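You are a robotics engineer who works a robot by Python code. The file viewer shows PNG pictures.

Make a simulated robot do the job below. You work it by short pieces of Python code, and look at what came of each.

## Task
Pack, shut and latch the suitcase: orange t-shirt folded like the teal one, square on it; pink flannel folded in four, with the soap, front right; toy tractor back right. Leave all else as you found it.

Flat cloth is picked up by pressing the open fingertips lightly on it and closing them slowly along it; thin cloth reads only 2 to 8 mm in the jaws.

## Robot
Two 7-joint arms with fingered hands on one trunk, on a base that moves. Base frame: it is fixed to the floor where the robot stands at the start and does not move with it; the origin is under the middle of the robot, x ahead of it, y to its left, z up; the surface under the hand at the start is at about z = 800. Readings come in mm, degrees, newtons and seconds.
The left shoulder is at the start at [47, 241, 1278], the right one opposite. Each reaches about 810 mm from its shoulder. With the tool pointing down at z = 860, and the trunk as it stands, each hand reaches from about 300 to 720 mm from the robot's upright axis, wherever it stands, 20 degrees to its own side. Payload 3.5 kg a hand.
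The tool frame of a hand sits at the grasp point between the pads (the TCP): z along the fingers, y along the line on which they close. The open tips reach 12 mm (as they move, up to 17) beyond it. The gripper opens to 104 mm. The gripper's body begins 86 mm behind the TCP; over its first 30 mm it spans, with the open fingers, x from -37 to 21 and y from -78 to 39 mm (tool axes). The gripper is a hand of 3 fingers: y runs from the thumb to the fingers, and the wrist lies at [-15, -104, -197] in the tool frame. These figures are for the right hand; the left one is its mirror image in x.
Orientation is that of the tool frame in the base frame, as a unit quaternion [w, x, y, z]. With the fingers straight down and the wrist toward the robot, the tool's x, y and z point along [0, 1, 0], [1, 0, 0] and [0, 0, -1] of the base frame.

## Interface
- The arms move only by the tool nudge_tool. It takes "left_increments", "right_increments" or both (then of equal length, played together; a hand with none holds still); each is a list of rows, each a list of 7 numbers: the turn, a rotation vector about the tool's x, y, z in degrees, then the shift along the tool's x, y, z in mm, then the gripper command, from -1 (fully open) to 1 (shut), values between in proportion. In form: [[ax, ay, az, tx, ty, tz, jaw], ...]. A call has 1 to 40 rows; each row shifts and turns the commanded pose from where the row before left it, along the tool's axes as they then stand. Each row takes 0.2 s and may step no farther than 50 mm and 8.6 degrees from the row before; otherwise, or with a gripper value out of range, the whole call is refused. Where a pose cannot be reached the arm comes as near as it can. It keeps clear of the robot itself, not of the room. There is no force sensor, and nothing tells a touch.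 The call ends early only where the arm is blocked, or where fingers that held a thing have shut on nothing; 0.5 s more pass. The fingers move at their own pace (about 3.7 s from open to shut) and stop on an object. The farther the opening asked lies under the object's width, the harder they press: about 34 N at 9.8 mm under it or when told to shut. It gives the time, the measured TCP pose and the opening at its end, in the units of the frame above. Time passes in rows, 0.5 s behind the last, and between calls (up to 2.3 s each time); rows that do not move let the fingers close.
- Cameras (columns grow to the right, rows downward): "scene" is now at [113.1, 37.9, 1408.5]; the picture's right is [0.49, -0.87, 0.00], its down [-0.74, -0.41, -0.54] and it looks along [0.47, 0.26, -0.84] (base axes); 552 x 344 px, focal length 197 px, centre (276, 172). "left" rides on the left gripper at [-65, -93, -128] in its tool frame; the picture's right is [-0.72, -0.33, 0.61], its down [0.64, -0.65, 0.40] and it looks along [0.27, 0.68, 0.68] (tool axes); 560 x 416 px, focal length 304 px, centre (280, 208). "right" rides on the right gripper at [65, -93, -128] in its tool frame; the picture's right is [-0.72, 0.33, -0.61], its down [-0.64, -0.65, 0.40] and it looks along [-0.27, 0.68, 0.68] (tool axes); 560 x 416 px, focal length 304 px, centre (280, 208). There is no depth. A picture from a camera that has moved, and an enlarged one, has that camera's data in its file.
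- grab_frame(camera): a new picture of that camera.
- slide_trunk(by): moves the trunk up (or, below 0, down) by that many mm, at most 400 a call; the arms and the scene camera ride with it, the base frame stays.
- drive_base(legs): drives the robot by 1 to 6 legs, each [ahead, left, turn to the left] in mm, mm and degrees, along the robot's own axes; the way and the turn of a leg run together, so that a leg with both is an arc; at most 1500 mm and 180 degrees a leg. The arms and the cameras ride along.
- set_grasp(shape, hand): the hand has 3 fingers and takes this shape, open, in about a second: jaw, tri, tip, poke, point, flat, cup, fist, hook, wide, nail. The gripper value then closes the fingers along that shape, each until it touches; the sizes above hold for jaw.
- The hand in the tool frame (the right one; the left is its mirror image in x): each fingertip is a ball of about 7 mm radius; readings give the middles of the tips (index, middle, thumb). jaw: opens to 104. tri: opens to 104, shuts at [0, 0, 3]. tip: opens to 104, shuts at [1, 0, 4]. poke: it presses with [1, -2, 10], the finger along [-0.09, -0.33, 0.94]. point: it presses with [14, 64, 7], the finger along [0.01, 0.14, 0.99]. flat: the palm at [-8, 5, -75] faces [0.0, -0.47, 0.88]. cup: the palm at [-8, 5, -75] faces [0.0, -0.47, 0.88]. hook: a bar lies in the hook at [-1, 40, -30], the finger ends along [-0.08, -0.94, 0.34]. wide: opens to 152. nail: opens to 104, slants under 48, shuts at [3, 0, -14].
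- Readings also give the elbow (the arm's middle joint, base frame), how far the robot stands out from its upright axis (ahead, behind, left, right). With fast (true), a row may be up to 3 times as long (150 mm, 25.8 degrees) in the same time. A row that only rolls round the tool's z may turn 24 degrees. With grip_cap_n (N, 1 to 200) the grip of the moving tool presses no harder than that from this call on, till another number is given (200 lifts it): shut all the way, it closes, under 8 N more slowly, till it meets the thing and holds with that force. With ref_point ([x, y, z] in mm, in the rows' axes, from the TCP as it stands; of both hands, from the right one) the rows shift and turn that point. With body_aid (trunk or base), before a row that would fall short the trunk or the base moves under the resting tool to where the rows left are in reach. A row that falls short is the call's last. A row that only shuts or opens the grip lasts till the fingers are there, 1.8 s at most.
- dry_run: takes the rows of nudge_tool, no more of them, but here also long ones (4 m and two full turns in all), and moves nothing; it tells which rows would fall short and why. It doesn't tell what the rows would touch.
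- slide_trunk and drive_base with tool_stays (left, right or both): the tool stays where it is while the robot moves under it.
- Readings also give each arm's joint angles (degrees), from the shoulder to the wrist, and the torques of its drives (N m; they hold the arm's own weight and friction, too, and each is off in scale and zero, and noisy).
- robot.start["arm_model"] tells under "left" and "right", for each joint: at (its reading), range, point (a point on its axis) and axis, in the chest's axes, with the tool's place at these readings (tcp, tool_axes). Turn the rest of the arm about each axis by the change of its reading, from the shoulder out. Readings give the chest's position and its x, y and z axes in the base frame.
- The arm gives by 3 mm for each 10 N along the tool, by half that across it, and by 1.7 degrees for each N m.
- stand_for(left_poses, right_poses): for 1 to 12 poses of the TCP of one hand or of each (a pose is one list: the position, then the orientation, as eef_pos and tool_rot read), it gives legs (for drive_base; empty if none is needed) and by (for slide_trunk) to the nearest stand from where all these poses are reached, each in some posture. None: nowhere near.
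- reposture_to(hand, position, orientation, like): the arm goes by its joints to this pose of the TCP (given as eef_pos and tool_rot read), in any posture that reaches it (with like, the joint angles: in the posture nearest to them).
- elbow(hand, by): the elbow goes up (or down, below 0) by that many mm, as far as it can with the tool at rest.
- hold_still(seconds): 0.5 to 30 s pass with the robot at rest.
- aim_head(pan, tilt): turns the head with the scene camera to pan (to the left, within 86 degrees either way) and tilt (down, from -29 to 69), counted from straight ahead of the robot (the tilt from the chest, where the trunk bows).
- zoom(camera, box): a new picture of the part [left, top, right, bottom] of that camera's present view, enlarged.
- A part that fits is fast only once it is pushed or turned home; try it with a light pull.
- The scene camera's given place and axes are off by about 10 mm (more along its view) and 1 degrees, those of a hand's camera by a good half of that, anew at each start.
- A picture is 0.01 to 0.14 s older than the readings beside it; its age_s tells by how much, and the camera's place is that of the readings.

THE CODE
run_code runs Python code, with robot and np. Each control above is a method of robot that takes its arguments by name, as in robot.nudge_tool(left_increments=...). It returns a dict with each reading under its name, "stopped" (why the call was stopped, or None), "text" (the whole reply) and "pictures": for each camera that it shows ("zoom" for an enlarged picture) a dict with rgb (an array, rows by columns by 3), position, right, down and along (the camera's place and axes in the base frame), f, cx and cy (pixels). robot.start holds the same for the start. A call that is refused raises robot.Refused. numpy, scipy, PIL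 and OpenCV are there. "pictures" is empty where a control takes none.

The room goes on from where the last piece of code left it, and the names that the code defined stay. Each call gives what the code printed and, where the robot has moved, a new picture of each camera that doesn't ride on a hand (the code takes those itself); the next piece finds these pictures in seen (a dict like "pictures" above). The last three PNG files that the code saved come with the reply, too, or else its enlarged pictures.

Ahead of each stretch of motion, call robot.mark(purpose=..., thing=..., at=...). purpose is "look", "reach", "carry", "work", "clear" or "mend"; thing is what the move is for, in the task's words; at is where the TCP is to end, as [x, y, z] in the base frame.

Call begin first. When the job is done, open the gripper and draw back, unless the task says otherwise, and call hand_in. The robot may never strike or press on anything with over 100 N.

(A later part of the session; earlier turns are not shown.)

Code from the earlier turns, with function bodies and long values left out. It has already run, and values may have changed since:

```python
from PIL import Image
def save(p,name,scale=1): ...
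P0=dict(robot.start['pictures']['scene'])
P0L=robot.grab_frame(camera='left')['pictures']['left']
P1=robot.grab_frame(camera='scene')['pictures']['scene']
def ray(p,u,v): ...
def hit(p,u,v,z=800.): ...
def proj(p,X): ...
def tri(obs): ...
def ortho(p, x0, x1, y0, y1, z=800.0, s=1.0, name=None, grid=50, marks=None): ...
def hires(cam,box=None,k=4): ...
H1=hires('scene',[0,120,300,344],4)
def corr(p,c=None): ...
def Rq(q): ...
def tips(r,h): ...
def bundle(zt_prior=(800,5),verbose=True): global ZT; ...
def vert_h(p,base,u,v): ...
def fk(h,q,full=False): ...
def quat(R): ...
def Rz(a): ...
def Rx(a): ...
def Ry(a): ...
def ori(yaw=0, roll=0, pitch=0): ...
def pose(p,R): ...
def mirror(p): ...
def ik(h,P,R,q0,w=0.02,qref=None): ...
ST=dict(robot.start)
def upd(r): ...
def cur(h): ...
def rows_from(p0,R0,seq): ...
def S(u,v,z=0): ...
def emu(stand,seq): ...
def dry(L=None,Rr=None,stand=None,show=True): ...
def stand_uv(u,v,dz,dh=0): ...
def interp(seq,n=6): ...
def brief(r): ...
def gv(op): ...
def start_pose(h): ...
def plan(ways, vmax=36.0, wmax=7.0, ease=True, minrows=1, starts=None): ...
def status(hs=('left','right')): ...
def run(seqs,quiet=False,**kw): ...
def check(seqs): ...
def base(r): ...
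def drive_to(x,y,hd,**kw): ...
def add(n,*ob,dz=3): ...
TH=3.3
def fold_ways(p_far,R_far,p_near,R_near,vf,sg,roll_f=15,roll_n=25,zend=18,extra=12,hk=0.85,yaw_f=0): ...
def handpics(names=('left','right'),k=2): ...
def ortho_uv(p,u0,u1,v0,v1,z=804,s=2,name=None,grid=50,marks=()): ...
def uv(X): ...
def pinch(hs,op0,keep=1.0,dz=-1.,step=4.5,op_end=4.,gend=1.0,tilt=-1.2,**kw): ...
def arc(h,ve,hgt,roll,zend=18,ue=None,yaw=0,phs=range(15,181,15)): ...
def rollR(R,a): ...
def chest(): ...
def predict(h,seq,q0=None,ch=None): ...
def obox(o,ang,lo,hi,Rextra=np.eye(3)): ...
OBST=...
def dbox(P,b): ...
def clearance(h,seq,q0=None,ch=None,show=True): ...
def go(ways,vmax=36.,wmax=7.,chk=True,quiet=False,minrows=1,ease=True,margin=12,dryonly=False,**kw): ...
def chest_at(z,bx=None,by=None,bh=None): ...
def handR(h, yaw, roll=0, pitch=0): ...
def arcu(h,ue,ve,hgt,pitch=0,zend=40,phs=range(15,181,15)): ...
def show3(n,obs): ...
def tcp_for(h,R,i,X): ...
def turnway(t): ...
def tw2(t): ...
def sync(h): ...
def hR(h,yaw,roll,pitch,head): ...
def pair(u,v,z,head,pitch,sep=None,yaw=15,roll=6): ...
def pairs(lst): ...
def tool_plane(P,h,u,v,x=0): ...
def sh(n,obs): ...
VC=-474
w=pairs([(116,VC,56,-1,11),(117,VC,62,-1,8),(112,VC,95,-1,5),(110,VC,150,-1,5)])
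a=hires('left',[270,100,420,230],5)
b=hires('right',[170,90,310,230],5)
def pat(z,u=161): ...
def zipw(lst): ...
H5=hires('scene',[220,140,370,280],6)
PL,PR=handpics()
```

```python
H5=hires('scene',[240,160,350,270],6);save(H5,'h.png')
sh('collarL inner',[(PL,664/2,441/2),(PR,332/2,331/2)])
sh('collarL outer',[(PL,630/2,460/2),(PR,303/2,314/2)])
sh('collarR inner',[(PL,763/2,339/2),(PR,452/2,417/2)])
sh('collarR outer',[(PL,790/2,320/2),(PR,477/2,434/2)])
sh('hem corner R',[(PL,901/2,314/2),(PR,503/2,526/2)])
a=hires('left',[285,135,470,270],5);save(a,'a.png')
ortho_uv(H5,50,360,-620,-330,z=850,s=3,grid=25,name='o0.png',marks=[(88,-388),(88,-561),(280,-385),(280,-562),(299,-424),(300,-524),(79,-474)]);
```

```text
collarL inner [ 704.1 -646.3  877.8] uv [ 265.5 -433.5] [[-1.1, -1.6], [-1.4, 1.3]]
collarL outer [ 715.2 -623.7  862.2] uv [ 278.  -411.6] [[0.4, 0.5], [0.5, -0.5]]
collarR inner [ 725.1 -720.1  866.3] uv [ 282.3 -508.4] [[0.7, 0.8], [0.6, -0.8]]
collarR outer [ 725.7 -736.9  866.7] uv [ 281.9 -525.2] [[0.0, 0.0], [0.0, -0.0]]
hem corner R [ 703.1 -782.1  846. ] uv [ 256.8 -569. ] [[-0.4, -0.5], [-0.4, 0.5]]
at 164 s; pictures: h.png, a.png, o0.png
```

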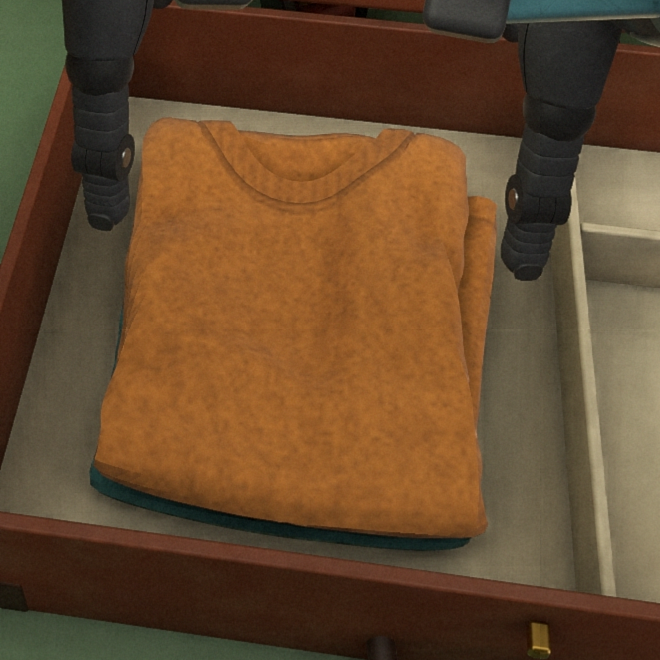

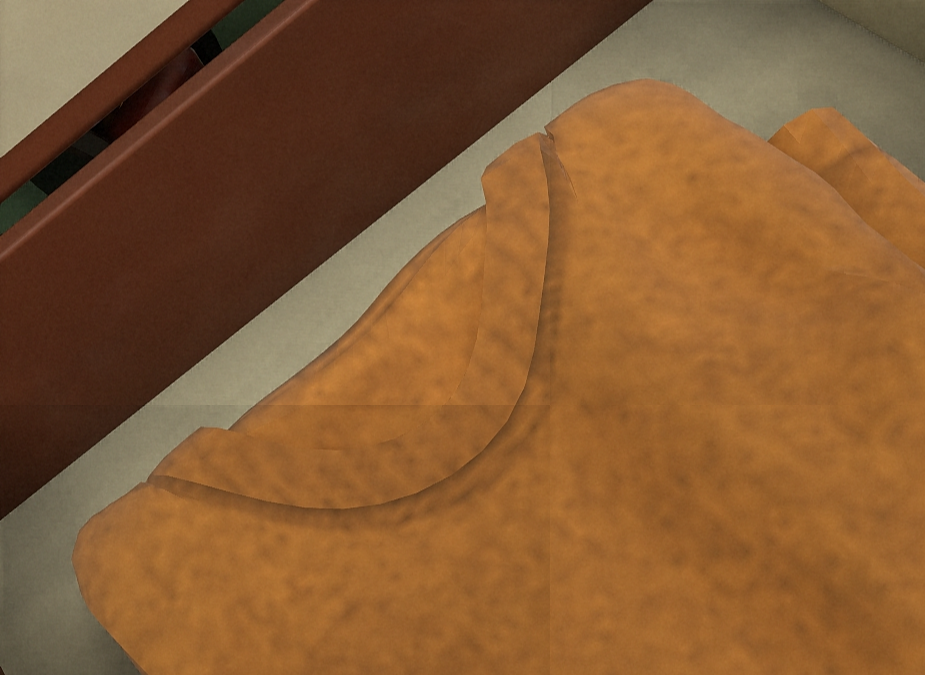

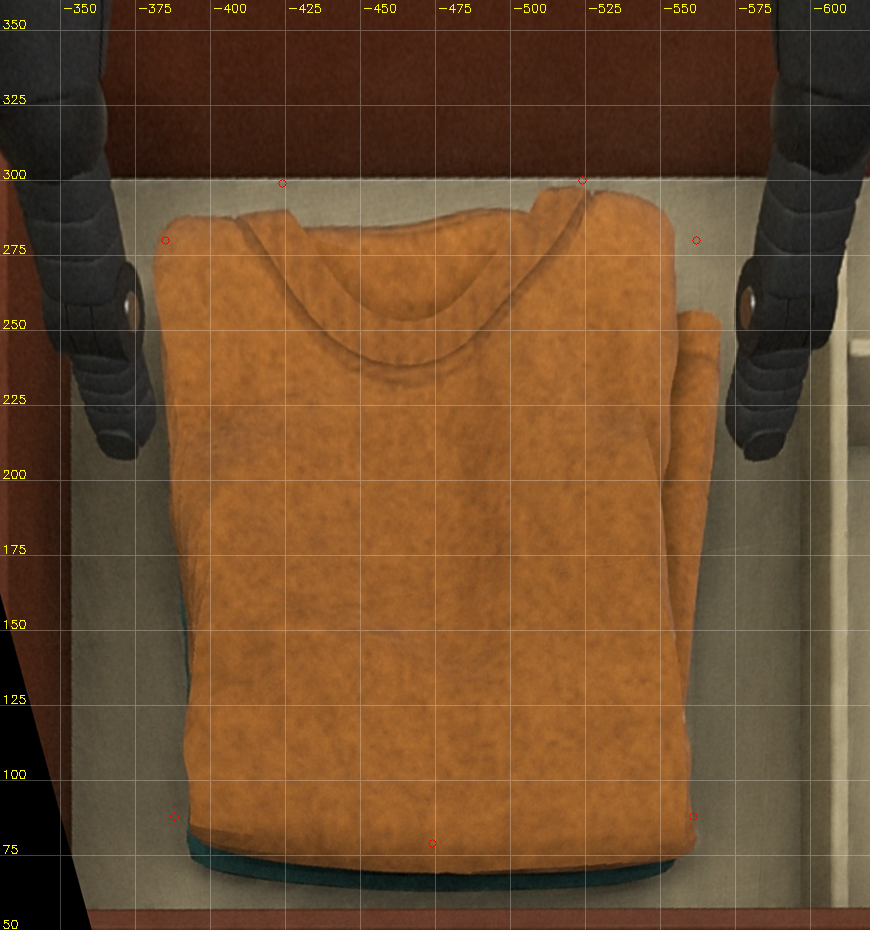

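```python
def campose(h,p,R):
    sx=1 if h=='right' else -1
    return dict(position=np.array(p)+R@[65*sx,-93,-128],right=R@np.array([-0.719,0.327*sx,-0.614*sx]),down=R@np.array([-0.641*sx,-0.652,0.404]),along=R@np.array([-0.268*sx,0.684,0.678]),f=303.6,cx=280.,cy=208.,cam=h)
ca=corr(campose('right',[436.5,-163.6,826.8],rollR(Rz(23)@ori(TH+65)@Rx(-1),35)))
cb=corr(campose('right',[431.6,-79.8,854.9],ori(TH+85)))
c0=corr(P0)
def plane(c,a,b):
    n=np.cross(ray(c,a[0]/2,a[1]/2),ray(c,b[0]/2,b[1]/2));n/=np.linalg.norm(n);return n,n@c['position']
for nm,pa,pb in(('near edge',plane(c0,(0,215),(300,415)),plane(ca,(215,320),(470,0))),('far edge',plane(c0,(0,45),(400,445)),plane(ca,(378,258),(578,0)))):
    print(nm,[np.linalg.solve(np.array([pa[0],pb[0],[0,0,1]]),[pa[1],pb[1],z]).round().tolist() for z in(0,400,800,1100,1400)])
print('foot',hit(cb,285/2,260/2,0).round(),'leg',hit(cb,222/2,218/2,0).round())
print('room corner',hit(c0,385/2,250/2,0).round())
```

```text
near edge [[133.0, 577.0, 0.0], [128.0, 614.0, 400.0], [123.0, 650.0, 800.0], [120.0, 678.0, 1100.0], [116.0, 706.0, 1400.0]]
far edge [[242.0, 774.0, 0.0], [239.0, 741.0, 400.0], [235.0, 707.0, 800.0], [233.0, 681.0, 1100.0], [231.0, 656.0, 1400.0]]
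foot [134. 649.   0.] leg [ 11. 633.   0.]
room corner [ 954. 1450.    0.]
at 164 s; pictures: none, as the robot has not moved
```

```python
print(status())
P=robot.grab_frame(camera='scene')['pictures']['scene']; P['cam']='scene'
save(P,'scene.png',2)
print(OBST)
```

```text
left [606.6, -625.7, 1000.1] open 98.2 elbow [438.0, -341.0, 1068.0]  err [-0.5 -0.4  0.1] 0.2deg 
   q [71.9, 29.0, -57.0, 122.9, 43.5, -101.0, 71.0] tq [11.04, -0.16, 5.11, 2.23, -0.48, 0.28, -0.05] 
   tips [[665.8, -632.3, 997.9], [665.5, -615.8, 994.7], [547.4, -625.5, 999.5]]
right [615.0, -763.8, 1000.4] open 102.8 elbow [485.0, -1084.0, 1108.0]  err [-0.1 -0.7  0.4] 0.2deg 
   q [81.3, 32.1, -67.7, 122.3, 48.4, -93.9, 77.4] tq [17.25, -0.08, 7.08, 0.12, -0.4, 0.24, -0.08] 
   tips [[672.6, -749.7, 999.0], [675.2, -765.4, 995.3], [555.6, -771.0, 999.2]]
None
{'table': (array([ 699.00146185, -310.78764018,  785.5       ]), array([[ 0.99871936, -0.05059294,  0.        ],
       [ 0.05059294,  0.99871936,  0.        ],
       [ 0.        ,  0.        ,  1.        ]]), array([360. , 780. ,  15.5])), 'case': (array([ 637.36977761, -793.37811014,  842.5       ]), array([[ 0.99834182, -0.05756403,  0.        ],
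       [ 0.05756403,  0.99834182,  0.        ],
       [ 0.        ,  0.        ,  1.        ]]), array([154.5, 239.5,  42.5])), 'lid': (array([ 840.30777055, -788.83079326, 1065.78834348]), array([[ 0.9802819 , -0.05233596,  0.1905475 ],
       [ 0.0513744 ,  0.99862953,  0.00998617],
       [-0.190809  ,  0.        ,  0.98162718]]), array([ 12.5, 243.5, 185. ])), 'wall': (array([1140.52890794, -546.18971018, 1250.        ]), array([[ 0.99871936, -0.05059294,  0.        ],
       [ 0.05059294,  0.99871936,  0.        ],
       [ 0.        ,  0.        ,  1.        ]]), array([  50., 2000., 1250.])), 'table2': (array([  739.934817 , -1800.1311975,   780.       ]), array([[ 0.99871936, -0.05059294,  0.        ],
       [ 0.05059294,  0.99871936,  0.        ],
       [ 0.        ,  0.        ,  1.        ]]), array([375., 700.,  80.]))}
at 164 s; pictures: scene.png
```

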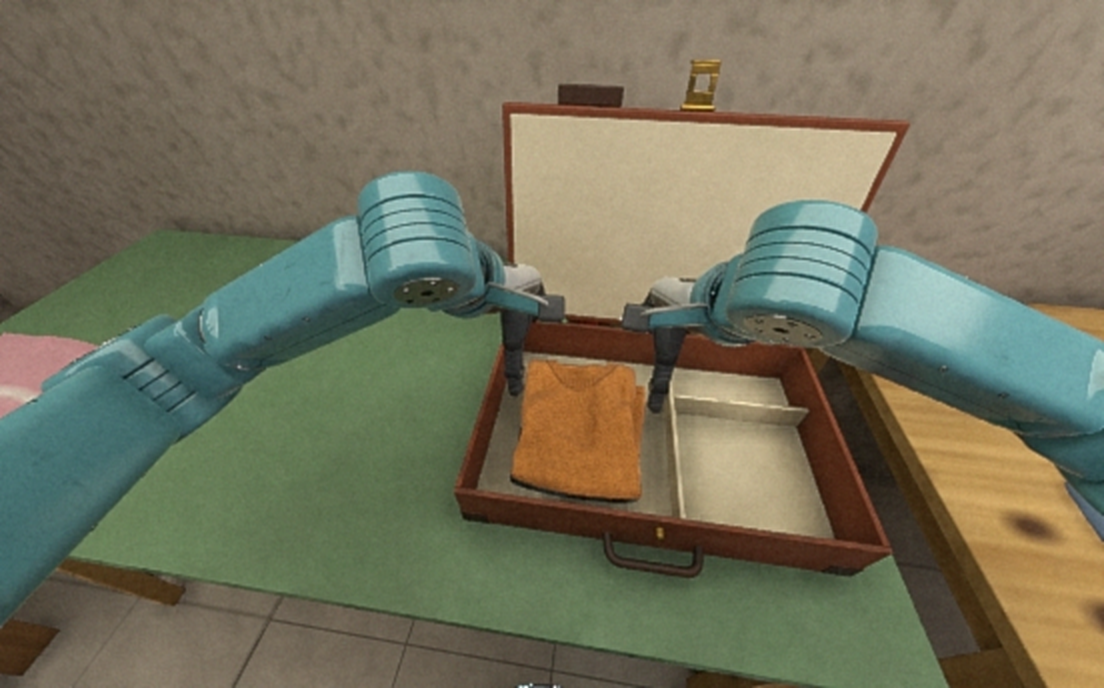

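```python
for k in ('P0','H1','H2','H3','H4','H5','Zf','Zs','HL2','HS2','HLh'):
    v=globals()[k];print(k,v['rgb'].shape,np.round(v['position']),np.round(v['along'],2),v.get('cam'))
save(H1,'a.png',0.6 if H1['rgb'].shape[1]>1500 else 1)
H1['cam']='scene'
ortho(corr(H1),250,800,-100,520,803,1.6,'b.png',50)
```

```text
P0 (344, 552, 3) [ 113.   38. 1408.] [ 0.47  0.26 -0.84] scene
H1 (896, 1200, 3) [ 110.  -65. 1427.] [ 0.5  -0.5  -0.71] scene
H2 (780, 1200, 3) [ 218. -309. 1426.] [ 0.53 -0.47 -0.71] scene
H3 (1040, 1280, 3) [ 318. -226. 1227.] [ 0.7   0.14 -0.71] scene
H4 (1000, 900, 3) [ 272. -228. 1328.] [ 0.7   0.14 -0.71] scene
H5 (660, 660, 3) [ 301. -702. 1326.] [ 0.7   0.14 -0.71] scene
Zf (344, 552, 3) [ 113.   38. 1408.] [ 0.47  0.26 -0.84] scene
Zs (344, 552, 3) [ 113.   38. 1408.] [ 0.47  0.26 -0.84] scene
HL2 (780, 810, 3) [ 218. -309. 1426.] [ 0.53 -0.47 -0.71] scene
HS2 (870, 1100, 3) [ 218. -309. 1426.] [ 0.53 -0.47 -0.71] scene
HLh (600, 810, 3) [ 492. -192. 1197.] [ 0.71  0.06 -0.7 ] left
at 164 s; pictures: a.png, b.png
```

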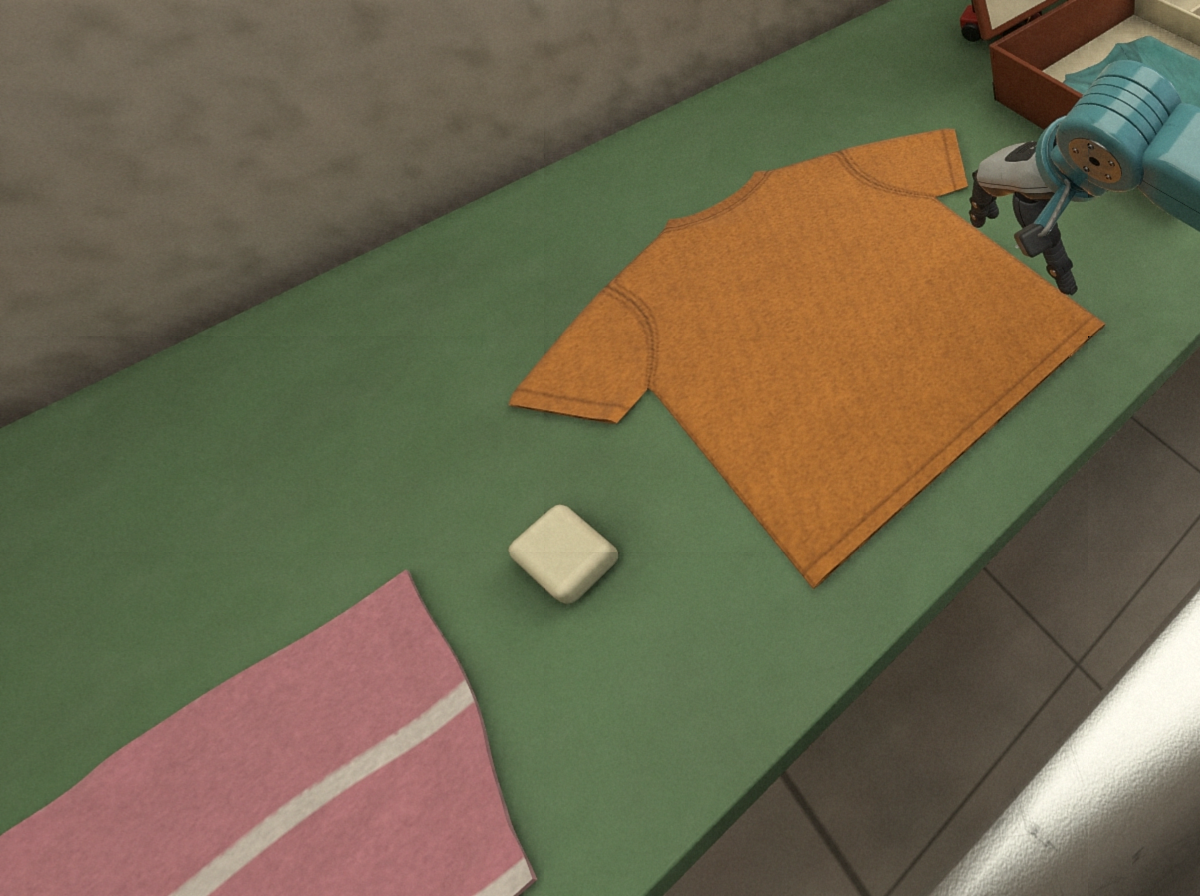

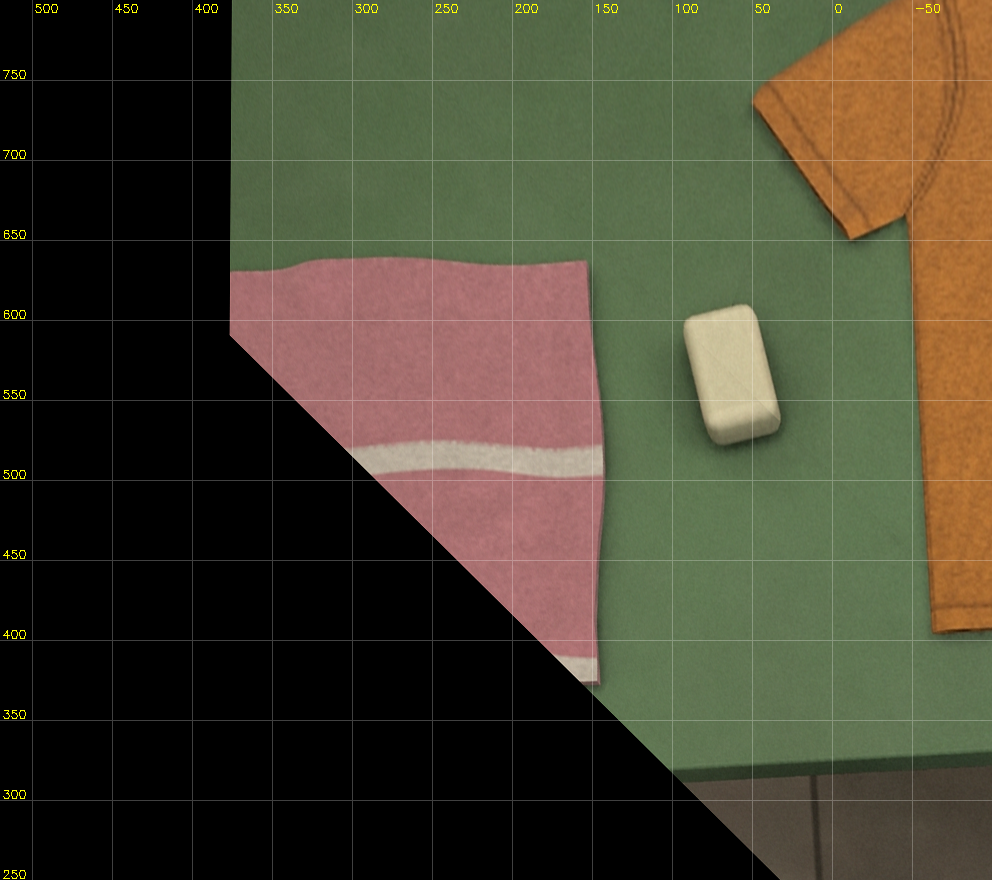

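```python
save(P0,'a.png',2.5)
save(P1,'b.png',2.5)
for k in ('P1','P0L','P0R','PL','PR'):
    v=globals()[k];print(k,v['rgb'].shape,np.round(v['position']),np.round(v['along'],2),v.get('cam'))
save(P0L,'c.png',2)
```

```text
P1 (344, 552, 3) [ 110.  -65. 1427.] [ 0.5  -0.5  -0.71] scene
P0L (416, 560, 3) [ 207.  301. 1086.] [ 0.68  0.27 -0.68] left
P0R (416, 560, 3) [ 397. -289. 1022.] [ 0.68 -0.27 -0.68] right
PL (416, 560, 3) [ 514. -671. 1136.] [ 0.68  0.17 -0.71] left
PR (416, 560, 3) [ 516. -730. 1136.] [ 0.7  -0.08 -0.71] right
at 164 s; pictures: a.png, b.png, c.png
```

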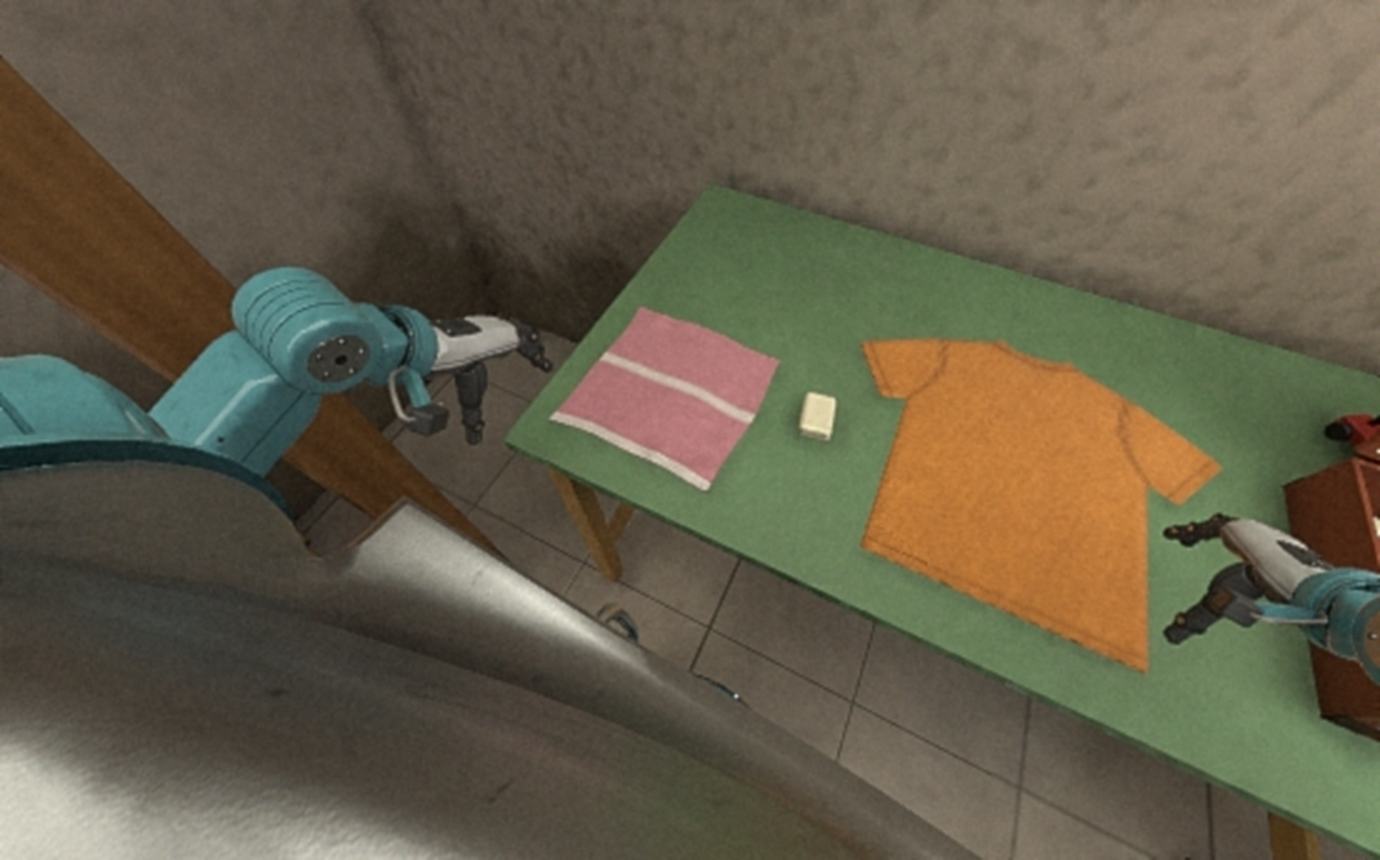

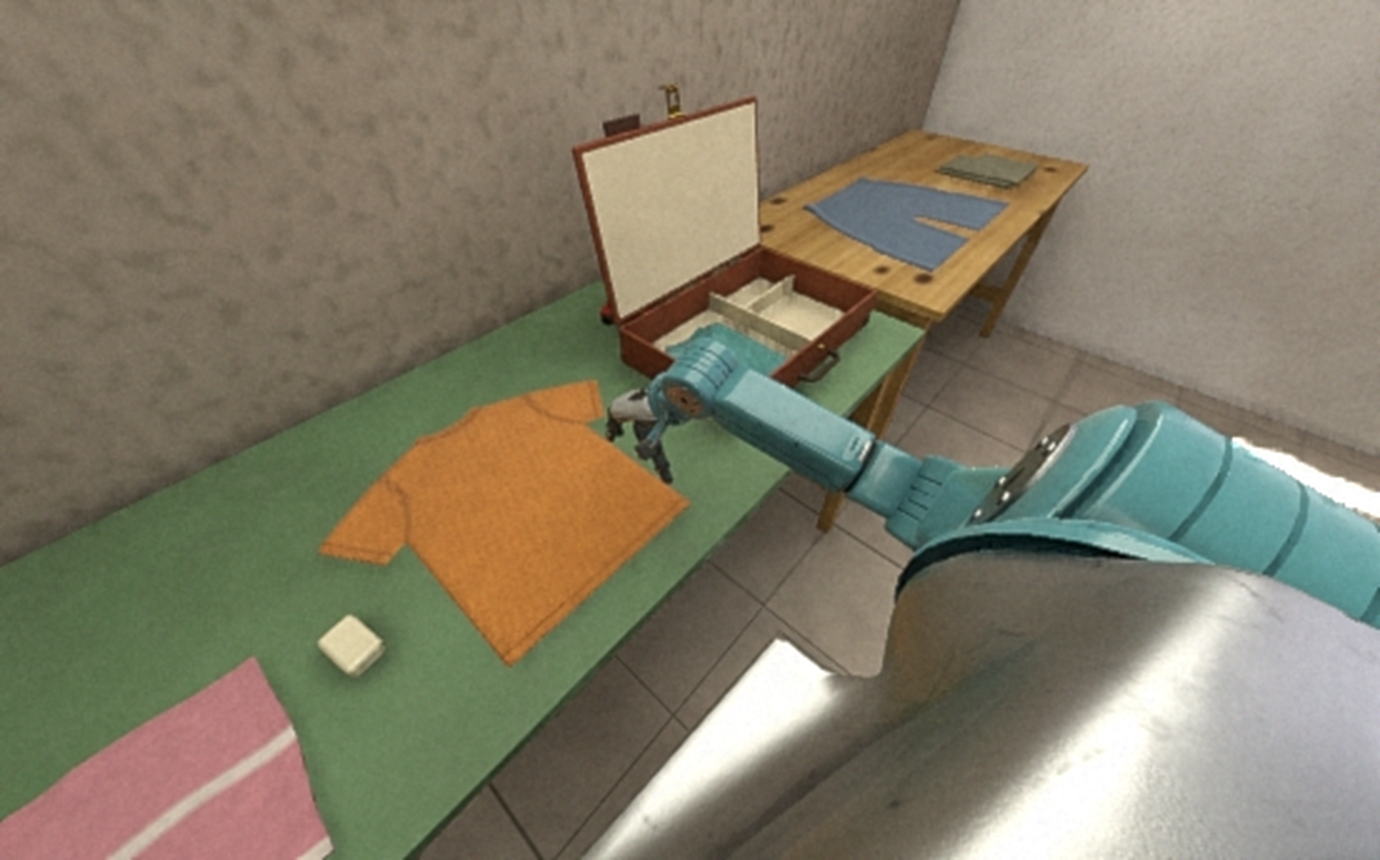

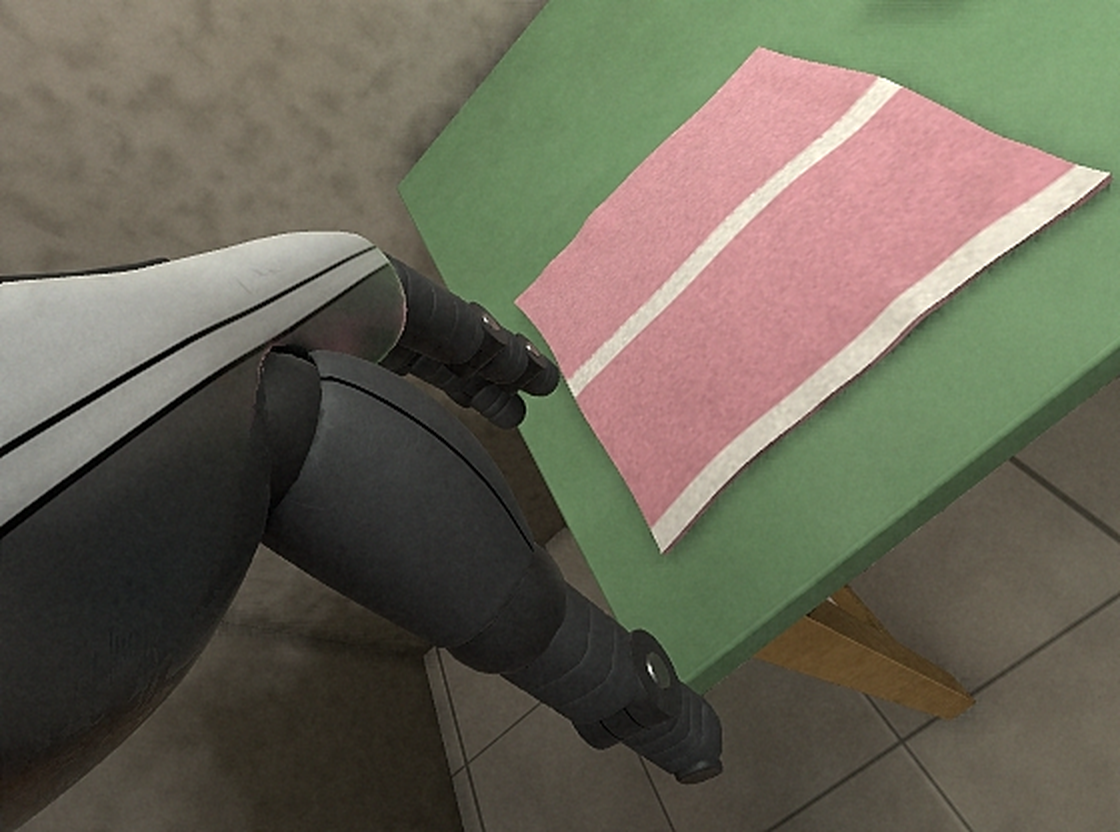

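```python
OBST['post']=obox((180,670,0),3,(-75,-55,0),(75,60,2200))
Fc=np.array([498,277,0.]);FH=1.7
def F(a,b,z): return Fc+Rz(FH)@[a,b,0]+[0,0,800+z]
def fR(h,yaw=4,roll=6,pitch=0): return hR(h,yaw,roll,pitch,FH-TH)
def fpair(a,z,pitch=0,sep=155,g=None): return {'left':(F(a,sep/2,z),fR('left',pitch=pitch),g),'right':(F(a,-sep/2,z),fR('right',pitch=pitch),g)}
def seqs_from(ws,starts):
    return plan({h:[w[h] for w in ws] for h in ws[0]},starts=starts)
def startsat(stand):
    bx,by,bh=ST['robot x, y, heading'];out={}
    for h in('left','right'):
        p,R=cur(h);Rr=Rz(stand[2]-bh);out[h]=(np.array([stand[0],stand[1],stand[3]])+Rr@(p-[bx,by,0]),Rr@R)
    return out
for stand in [(10,70,12,0),(0,110,5,0),(20,60,20,0),(-30,130,3,0)]:
    print('=====',stand)
    st=startsat(stand)
    sq=seqs_from([fpair(0,60),fpair(0,13),fpair(0,165),fpair(40,140),fpair(150,25),fpair(150,100)],st)
    ch=chest_at(1181+stand[3],*stand[:3])
    for h in sq: clearance(h,sq[h],ch=ch)
    r=dry(sq['left'][:40],sq['right'][:40],stand)
```

```text
===== (10, 70, 12, 0)
left clear {'upper': (-11, 'post', 11), 'fore': (-5, 'post', 11), 'wrist': (108, 'table', 7), 'cam': (127, 'table', 7)} end q [ 74.  24. -58.  66.  53. -61.  22.] elbow [ 275.  475. 1070.] ikerr 0.0
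right clear {'upper': (164, 'table', 7), 'fore': (162, 'table', 7), 'wrist': (108, 'table', 7), 'cam': (127, 'table', 7)} end q [ 81.   6. -76.  65.  37. -72.  69.] elbow [ 421.  -90. 1090.] ikerr 0.0
left hand would fall short: row 1, 2, 3, 4, 5, 6, 7, 8, 9, 10, 11, 12, 13, 14, 15, 16, 17, 18, 19, 20, 21 (row 1: the arm is stretched; short by 69.0 mm and 0.0 degrees; no clear posture reaches the last pose from here; it does with the base 212.0 mm ahead and 212.0 to the left; with body_aid the robot looks for a place from which the rows are in reach)
right hand would fall short: row 1, 2, 3, 4, 5, 6, 7, 8, 9, 10, 11, 12, 13, 14, 15, 16, 17, 18, 19, 20, 21 (row 1: joint 2 at its end (1 is at the shoulder); short by 418.0 mm and 2.0 degrees; no clear posture reaches the last pose from here; it does with the base 0.0 mm ahead and 600.0 to the left and the trunk moved by -150.0; with body_aid the robot looks for a place from which the rows are in reach)
left fingertips at the last pose, as now bent (base frame): [[740.0, 129.0, 899.0], [744.0, 145.0, 896.0], [628.0, 164.0, 900.0]]
right fingertips at the last pose, as now bent (base frame): [[715.0, -2.0, 899.0], [713.0, -19.0, 896.0], [596.0, 5.0, 901.0]]
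===== (0, 110, 5, 0)
left clear {'upper': (-40, 'post', 10), 'fore': (-34, 'post', 10), 'wrist': (100, 'table', 7), 'cam': (120, 'table', 7)} end q [ 71.  31. -57.  75.  49. -64.  31.] elbow [ 290.  514. 1063.] ikerr 0.0
right clear {'upper': (163, 'table', 7), 'fore': (154, 'table', 7), 'wrist': (100, 'table', 7), 'cam': (120, 'table', 7)} end q [ 82.  -0. -76.  57.  40. -67.  61.] elbow [ 386.  -69. 1095.] ikerr 0.0
left hand would fall short: row 1, 2, 3, 4, 5, 6, 7, 8, 9, 10, 11, 12, 13, 14, 15, 16, 17, 18, 19, 20, 21 (row 1: the arm is stretched; short by 69.0 mm and 0.0 degrees; no clear posture reaches the last pose from here; it does with the base 212.0 mm ahead and 212.0 to the left; with body_aid the robot looks for a place from which the rows are in reach)
right hand would fall short: row 1, 2, 3, 4, 5, 6, 7, 8, 9, 10, 11, 12, 13, 14, 15, 16, 17, 18, 19, 20, 21 (row 1: joint 2 at its end (1 is at the shoulder); short by 419.0 mm and 2.0 degrees; no clear posture reaches the last pose from here; it does with the base 0.0 mm ahead and 600.0 to the left and the trunk moved by -150.0; with body_aid the robot looks for a place from which the rows are in reach)
left fingertips at the last pose, as now bent (base frame): [[725.0, 177.0, 899.0], [728.0, 194.0, 896.0], [609.0, 199.0, 900.0]]
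right fingertips at the last pose, as now bent (base frame): [[716.0, 44.0, 899.0], [717.0, 27.0, 896.0], [598.0, 37.0, 901.0]]
===== (20, 60, 20, 0)
left clear {'upper': (7, 'post', 10), 'fore': (13, 'post', 10), 'wrist': (103, 'table', 6), 'cam': (123, 'table', 6)} end q [ 78.  12. -61.  53.  55. -58.  15.] elbow [ 267.  444. 1081.] ikerr 0.0
right clear {'upper': (157, 'table', 6), 'fore': (157, 'table', 6), 'wrist': (103, 'table', 6), 'cam': (123, 'table', 6)} end q [ 79.  18. -74.  79.  35. -78.  75.] elbow [ 461. -107. 1081.] ikerr 0.0
left hand would fall short: row 1, 2, 3, 4, 5, 6, 7, 8, 9, 10, 11, 12, 13, 14, 15, 16, 17, 18, 19, 20 (row 1: the arm is stretched; short by 66.0 mm and 0.0 degrees; no clear posture reaches the last pose from here; it does with the base 141.0 mm ahead and 141.0 to the left and the trunk moved by -150.0; with body_aid the robot looks for a place from which the rows are in reach)
right hand would fall short: row 1, 2, 3, 4, 5, 6, 7, 8, 9, 10, 11, 12, 13, 14, 15, 16, 17, 18, 19, 20 (row 1: joint 2 at its end (1 is at the shoulder); short by 413.0 mm and 2.0 degrees; no clear posture reaches the last pose from here; it does with the base 0.0 mm ahead and 450.0 to the left and the trunk moved by -150.0; with body_aid the robot looks for a place from which the rows are in reach)
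left fingertips at the last pose, as now bent (base frame): [[745.0, 38.0, 898.0], [751.0, 54.0, 896.0], [638.0, 89.0, 900.0]]
right fingertips at the last pose, as now bent (base frame): [[701.0, -89.0, 899.0], [697.0, -105.0, 896.0], [585.0, -65.0, 900.0]]
===== (-30, 130, 3, 0)
left clear {'upper': (-40, 'post', 10), 'fore': (-34, 'post', 10), 'wrist': (99, 'table', 7), 'cam': (118, 'table', 7)} end q [ 73.  28. -57.  68.  49. -63.  30.] elbow [ 286.  506. 1069.] ikerr 0.0
right clear {'upper': (167, 'table', 7), 'fore': (153, 'table', 7), 'wrist': (99, 'table', 7), 'cam': (118, 'table', 7)} end q [ 84.  -6. -74.  42.  43. -60.  52.] elbow [ 347.  -34. 1106.] ikerr 0.1
left hand would fall short: row 1, 2, 3, 4, 5, 6, 7, 8, 9, 10, 11, 12, 13, 14, 15, 16, 17, 18, 19, 20, 21 (row 1: the arm is stretched; short by 69.0 mm and 0.0 degrees; no clear posture reaches the last pose from here; it does with the base 212.0 mm ahead and 212.0 to the left; with body_aid the robot looks for a place from which the rows are in reach)
right hand would fall short: row 1, 2, 3, 4, 5, 6, 7, 8, 9, 10, 11, 12, 13, 14, 15, 16, 17, 18, 19, 20, 21 (row 1: joint 2 at its end (1 is at the shoulder); short by 418.0 mm and 2.0 degrees; no clear posture reaches the last pose from here; it does with the base 0.0 mm ahead and 600.0 to the left and the trunk moved by -150.0; with body_aid the robot looks for a place from which the rows are in reach)
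left fingertips at the last pose, as now bent (base frame): [[748.0, 180.0, 899.0], [749.0, 197.0, 896.0], [631.0, 198.0, 900.0]]
right fingertips at the last pose, as now bent (base frame): [[743.0, 48.0, 899.0], [744.0, 31.0, 896.0], [625.0, 36.0, 901.0]]
at 164 s; pictures: scene
```

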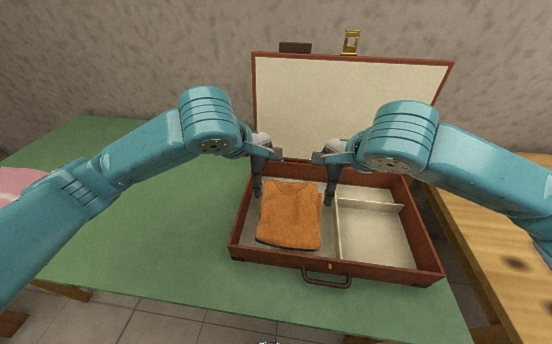

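```python
def emu(stand,seq):
    bx,by,bh,dz=stand;cx,cy,ch_=ST['robot x, y, heading'];Rr=Rz(ch_-bh)
    return [(np.array([cx,cy,0])+Rr@(p-np.array([bx,by,dz])),Rr@R,g) for p,R,g in seq]
robot.mark(purpose='look',thing='pink flannel',at=list(map(float,ST['left_eef_pos'])))
r=upd(robot.aim_head(pan=42,tilt=30));print(ST['time_s'],ST['head pan, tilt'])
HP=hires('scene',None,2);save(HP,'a.png',1)
```

```text
165.5 [41.9, 30.1]
at 166 s; pictures: scene, a.png
```

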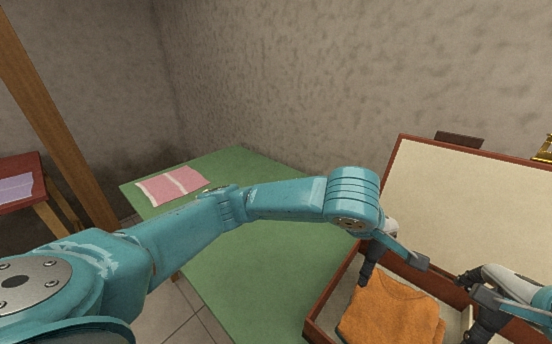

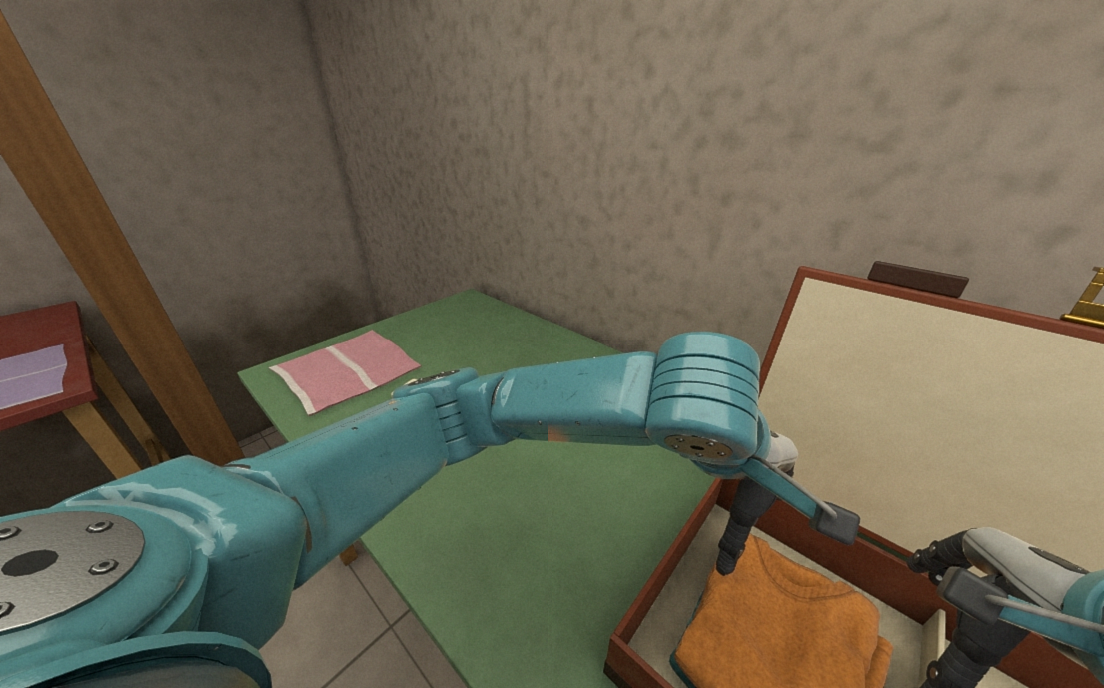

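```python
def bear(p,u,v):
    p=corr(p);d=np.array(p['along'])+np.array(p['right'])*(u-p['cx'])/p['f']+np.array(p['down'])*(v-p['cy'])/p['f']
    return np.round(p['position'][:2]),round(np.degrees(np.arctan2(d[1],d[0])),2),round(np.degrees(np.arctan2(d[2],np.hypot(*d[:2]))),1)
print('HP right edge',[bear(HP,*q) for q in[(0,8),(117,220),(243,455)]])
print('HP left edge',[bear(HP,*q) for q in[(0,155),(100,313),(188,452)]])
print('P0 right',[bear(P0,u/2.5,v/2.5) for u,v in[(0,58),(232,287),(505,557)]])
print('P0 left',[bear(P0,u/2.5,v/2.5) for u,v in[(0,265),(150,375),(360,505)]])
Z=hires('scene',[0,0,138,240],4);save(Z,'a.png',1)
Image.fromarray(np.asarray(P0['rgb']).astype(np.uint8)[0:240,0:220]).resize((880,960),Image.BICUBIC).save('b.png')
```

```text
HP right edge [(array([ 284., -658.]), np.float64(92.46), np.float64(6.4)), (array([ 284., -658.]), np.float64(92.4), np.float64(-9.4)), (array([ 284., -658.]), np.float64(92.61), np.float64(-35.7))]
HP left edge [(array([ 284., -658.]), np.float64(96.92), np.float64(-3.5)), (array([ 284., -658.]), np.float64(97.0), np.float64(-17.2)), (array([ 284., -658.]), np.float64(97.12), np.float64(-32.8))]
P0 right [(array([114.,  28.]), np.float64(79.66), np.float64(-14.0)), (array([114.,  28.]), np.float64(79.65), np.float64(-30.1)), (array([114.,  28.]), np.float64(79.69), np.float64(-63.9))]
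P0 left [(array([114.,  28.]), np.float64(89.38), np.float64(-22.8)), (array([114.,  28.]), np.float64(89.86), np.float64(-32.3)), (array([114.,  28.]), np.float64(88.61), np.float64(-50.2))]
at 166 s; pictures: a.png, b.png
```

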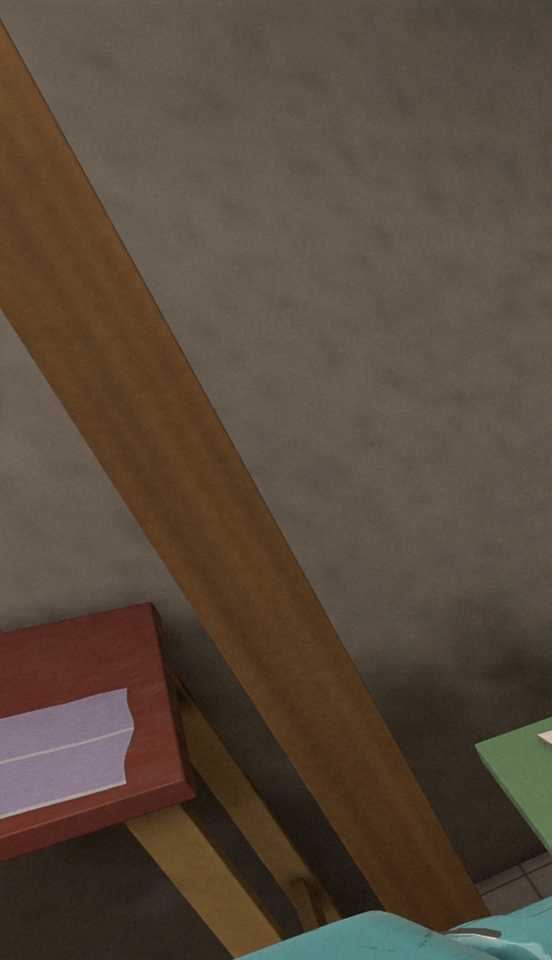

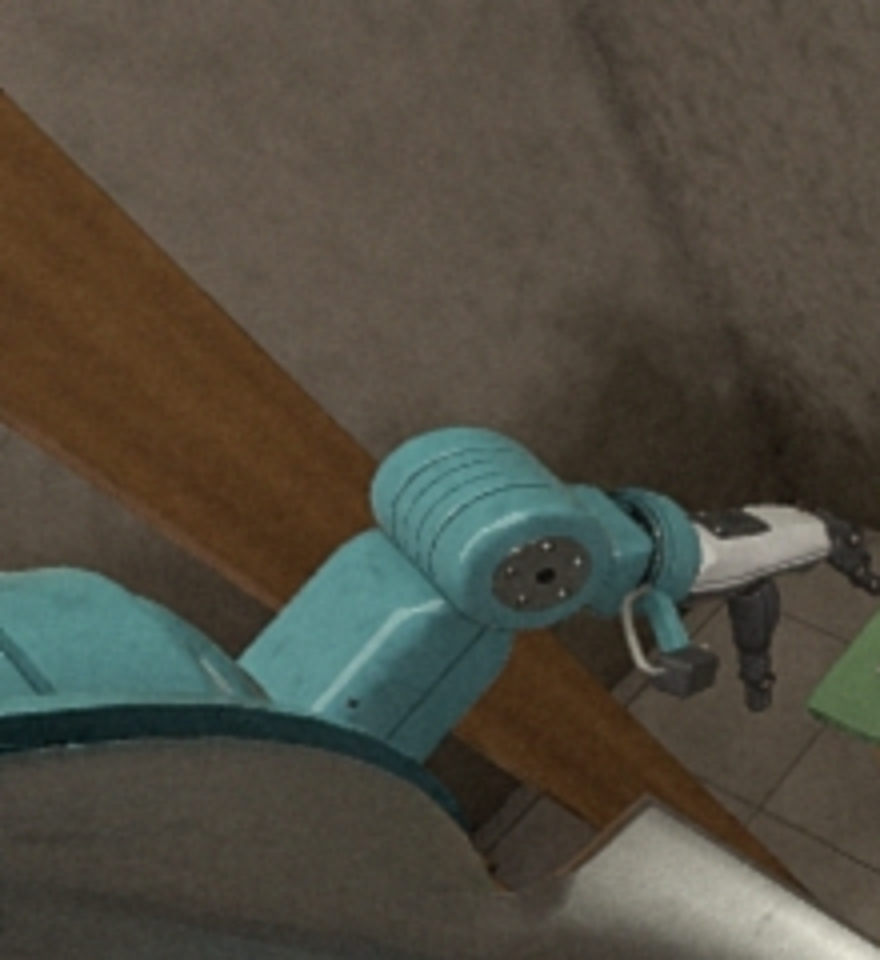

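```python
OBST['post']=obox((174,695,0),0,(-58,-55,0),(58,55,2200))
def drytxt(L,R,stand):
    r=dry(L,R,stand,show=False);print('\n'.join(l[:260] for l in r['text'].split('\n') if 'fingertips' not in l))
for stand in [(10,70,12,0),(20,50,20,0),(0,40,14,0),(40,30,22,0)]:
    print('=====',stand)
    st=startsat(stand)
    sq=seqs_from([fpair(0,60),fpair(0,13),fpair(0,165),fpair(40,140),fpair(150,25),fpair(150,100)],st)
    ch=chest_at(1181+stand[3],*stand[:3])
    for h in sq: clearance(h,sq[h],ch=ch)
    drytxt(sq['left'][:40],sq['right'][:40],stand)
    # second pinch by the right hand
    R2=fR('right',90,6)
    s2=plan({'right':[(F(0,-77,13),fR('right'),None),(F(150,-77,25),fR('right'),None),(F(130,-50,100),fR('right',40),None),(F(85,0,60),R2,None),(F(85,0,13),R2,None),(F(85,0,170),R2,None)]},starts=st)['right']
    clearance('right',s2,ch=ch);drytxt(None,s2[:40],stand)
```

```text
===== (10, 70, 12, 0)
left clear {'upper': (14, 'post', 11), 'fore': (20, 'post', 11), 'wrist': (108, 'table', 7), 'cam': (127, 'table', 7)} end q [ 74.  24. -58.  66.  53. -61.  22.] elbow [ 275.  475. 1070.] ikerr 0.0
right clear {'upper': (164, 'table', 7), 'fore': (162, 'table', 7), 'wrist': (108, 'table', 7), 'cam': (127, 'table', 7)} end q [ 81.   6. -76.  65.  37. -72.  69.] elbow [ 421.  -90. 1090.] ikerr 0.0
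every row is in reach
right clear {'upper': (156, 'table', 6), 'fore': (151, 'table', 6), 'wrist': (97, 'table', 6), 'cam': (116, 'table', 6)} end q [ 95. -17. -58.  11.  90. -74. -55.] elbow [ 388.   20. 1171.] ikerr 16.0
right hand would fall short: row 23, 24, 25 (row 23: the arm is stretched; short by 7.0 mm and 5.0 degrees; the last pose is in reach with the trunk moved by -50.0 mm; with body_aid the robot looks for a place from which the rows are in reach)
===== (20, 50, 20, 0)
left clear {'upper': (39, 'post', 10), 'fore': (45, 'post', 10), 'wrist': (100, 'table', 6), 'cam': (119, 'table', 6)} end q [ 78.  12. -60.  52.  56. -58.  13.] elbow [ 266.  437. 1082.] ikerr 0.0
right clear {'upper': (157, 'table', 6), 'fore': (154, 'table', 6), 'wrist': (100, 'table', 6), 'cam': (119, 'table', 6)} end q [ 79.  16. -74.  77.  35. -78.  75.] elbow [ 461. -107. 1082.] ikerr 0.0
every row is in reach
right clear {'upper': (154, 'table', 5), 'fore': (151, 'table', 6), 'wrist': (97, 'table', 6), 'cam': (117, 'table', 6)} end q [ 88.   5. -65.  49.  90. -71. -33.] elbow [ 458.  -48. 1129.] ikerr 0.0
every row is in reach
===== (0, 40, 14, 0)
left clear {'upper': (41, 'post', 11), 'fore': (47, 'post', 11), 'wrist': (99, 'table', 7), 'cam': (118, 'table', 7)} end q [ 77.  20. -57.  55.  57. -59.  13.] elbow [ 266.  437. 1080.] ikerr 0.0
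right clear {'upper': (164, 'table', 7), 'fore': (153, 'table', 7), 'wrist': (99, 'table', 7), 'cam': (118, 'table', 7)} end q [ 82.   2. -75.  56.  37. -70.  67.] elbow [ 412.  -86. 1096.] ikerr 0.0
every row is in reach
right clear {'upper': (159, 'table', 6), 'fore': (151, 'table', 6), 'wrist': (97, 'table', 6), 'cam': (116, 'table', 6)} end q [ 94. -17. -54.  11.  85. -72. -54.] elbow [ 380.    3. 1171.] ikerr 27.2
right hand would fall short: row 22, 23, 24, 25 (row 22: the arm is stretched; short by 12.0 mm and 7.0 degrees; the last pose is in reach with the trunk moved by -100.0 mm; with body_aid the robot looks for a place from which the rows are in reach)
===== (40, 30, 22, 0)
left clear {'upper': (48, 'post', 10), 'fore': (54, 'post', 10), 'wrist': (100, 'table', 6), 'cam': (120, 'table', 6)} end q [ 77.  14. -60.  56.  57. -59.  12.] elbow [ 266.  434. 1079.] ikerr 0.0
right clear {'upper': (155, 'table', 6), 'fore': (154, 'table', 6), 'wrist': (100, 'table', 6), 'cam': (120, 'table', 6)} end q [ 79.  17. -75.  80.  34. -81.  80.] elbow [ 485. -114. 1080.] ikerr 0.0
every row is in reach
right clear {'upper': (151, 'table', 6), 'fore': (151, 'table', 6), 'wrist': (97, 'table', 6), 'cam': (117, 'table', 6)} end q [ 87.   8. -67.  56.  89. -69. -26.] elbow [ 485.  -65. 1125.] ikerr 0.0
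every row is in reach
at 166 s; pictures: scene
```

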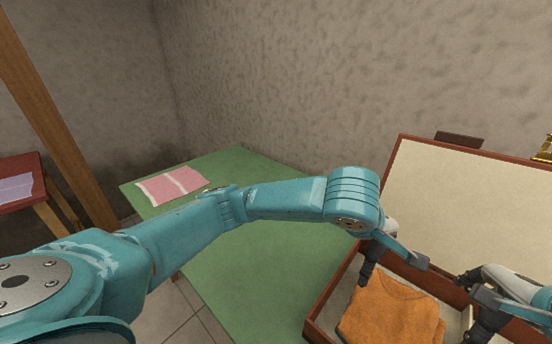

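```python
robot.mark(purpose='reach',thing='pink flannel',at=[470,240,1000])
drive_to(35,35,21)
upd(robot.aim_head(pan=0,tilt=45));status()
HF=hires('scene',[120,60,432,300],4);save(HF,'a.png',1)
PL,PR=handpics()
```

```text
stopped None base [41.5, 41.6, 20.2] chest [92.0, 61.3, 1180.4] [0.9289, 0.339, -0.149] travel [-274.0, 480.0] out [560.0, 240.0, 440.0, 450.0]
left [467.0, 275.9, 1000.1] open 98.2 elbow [223.0, 499.0, 1068.0]  
   q [71.9, 29.0, -57.0, 122.9, 43.4, -101.0, 71.0] tq [11.26, 0.13, 5.16, 1.94, -0.42, 0.28, -0.06] 
   tips [[525.6, 286.8, 997.9], [520.5, 302.4, 994.7], [410.3, 258.9, 999.4]]
right [515.4, 146.5, 999.9] open 102.8 elbow [485.0, -198.0, 1108.0]  
   q [81.3, 32.2, -67.8, 122.3, 48.4, -93.8, 77.4] tq [16.65, 0.06, 7.02, 0.26, -0.44, 0.17, -0.02] 
   tips [[566.3, 176.8, 998.5], [573.5, 162.6, 994.8], [460.7, 122.3, 998.6]]
at 171 s; pictures: scene, a.png, left.png, right.png
```

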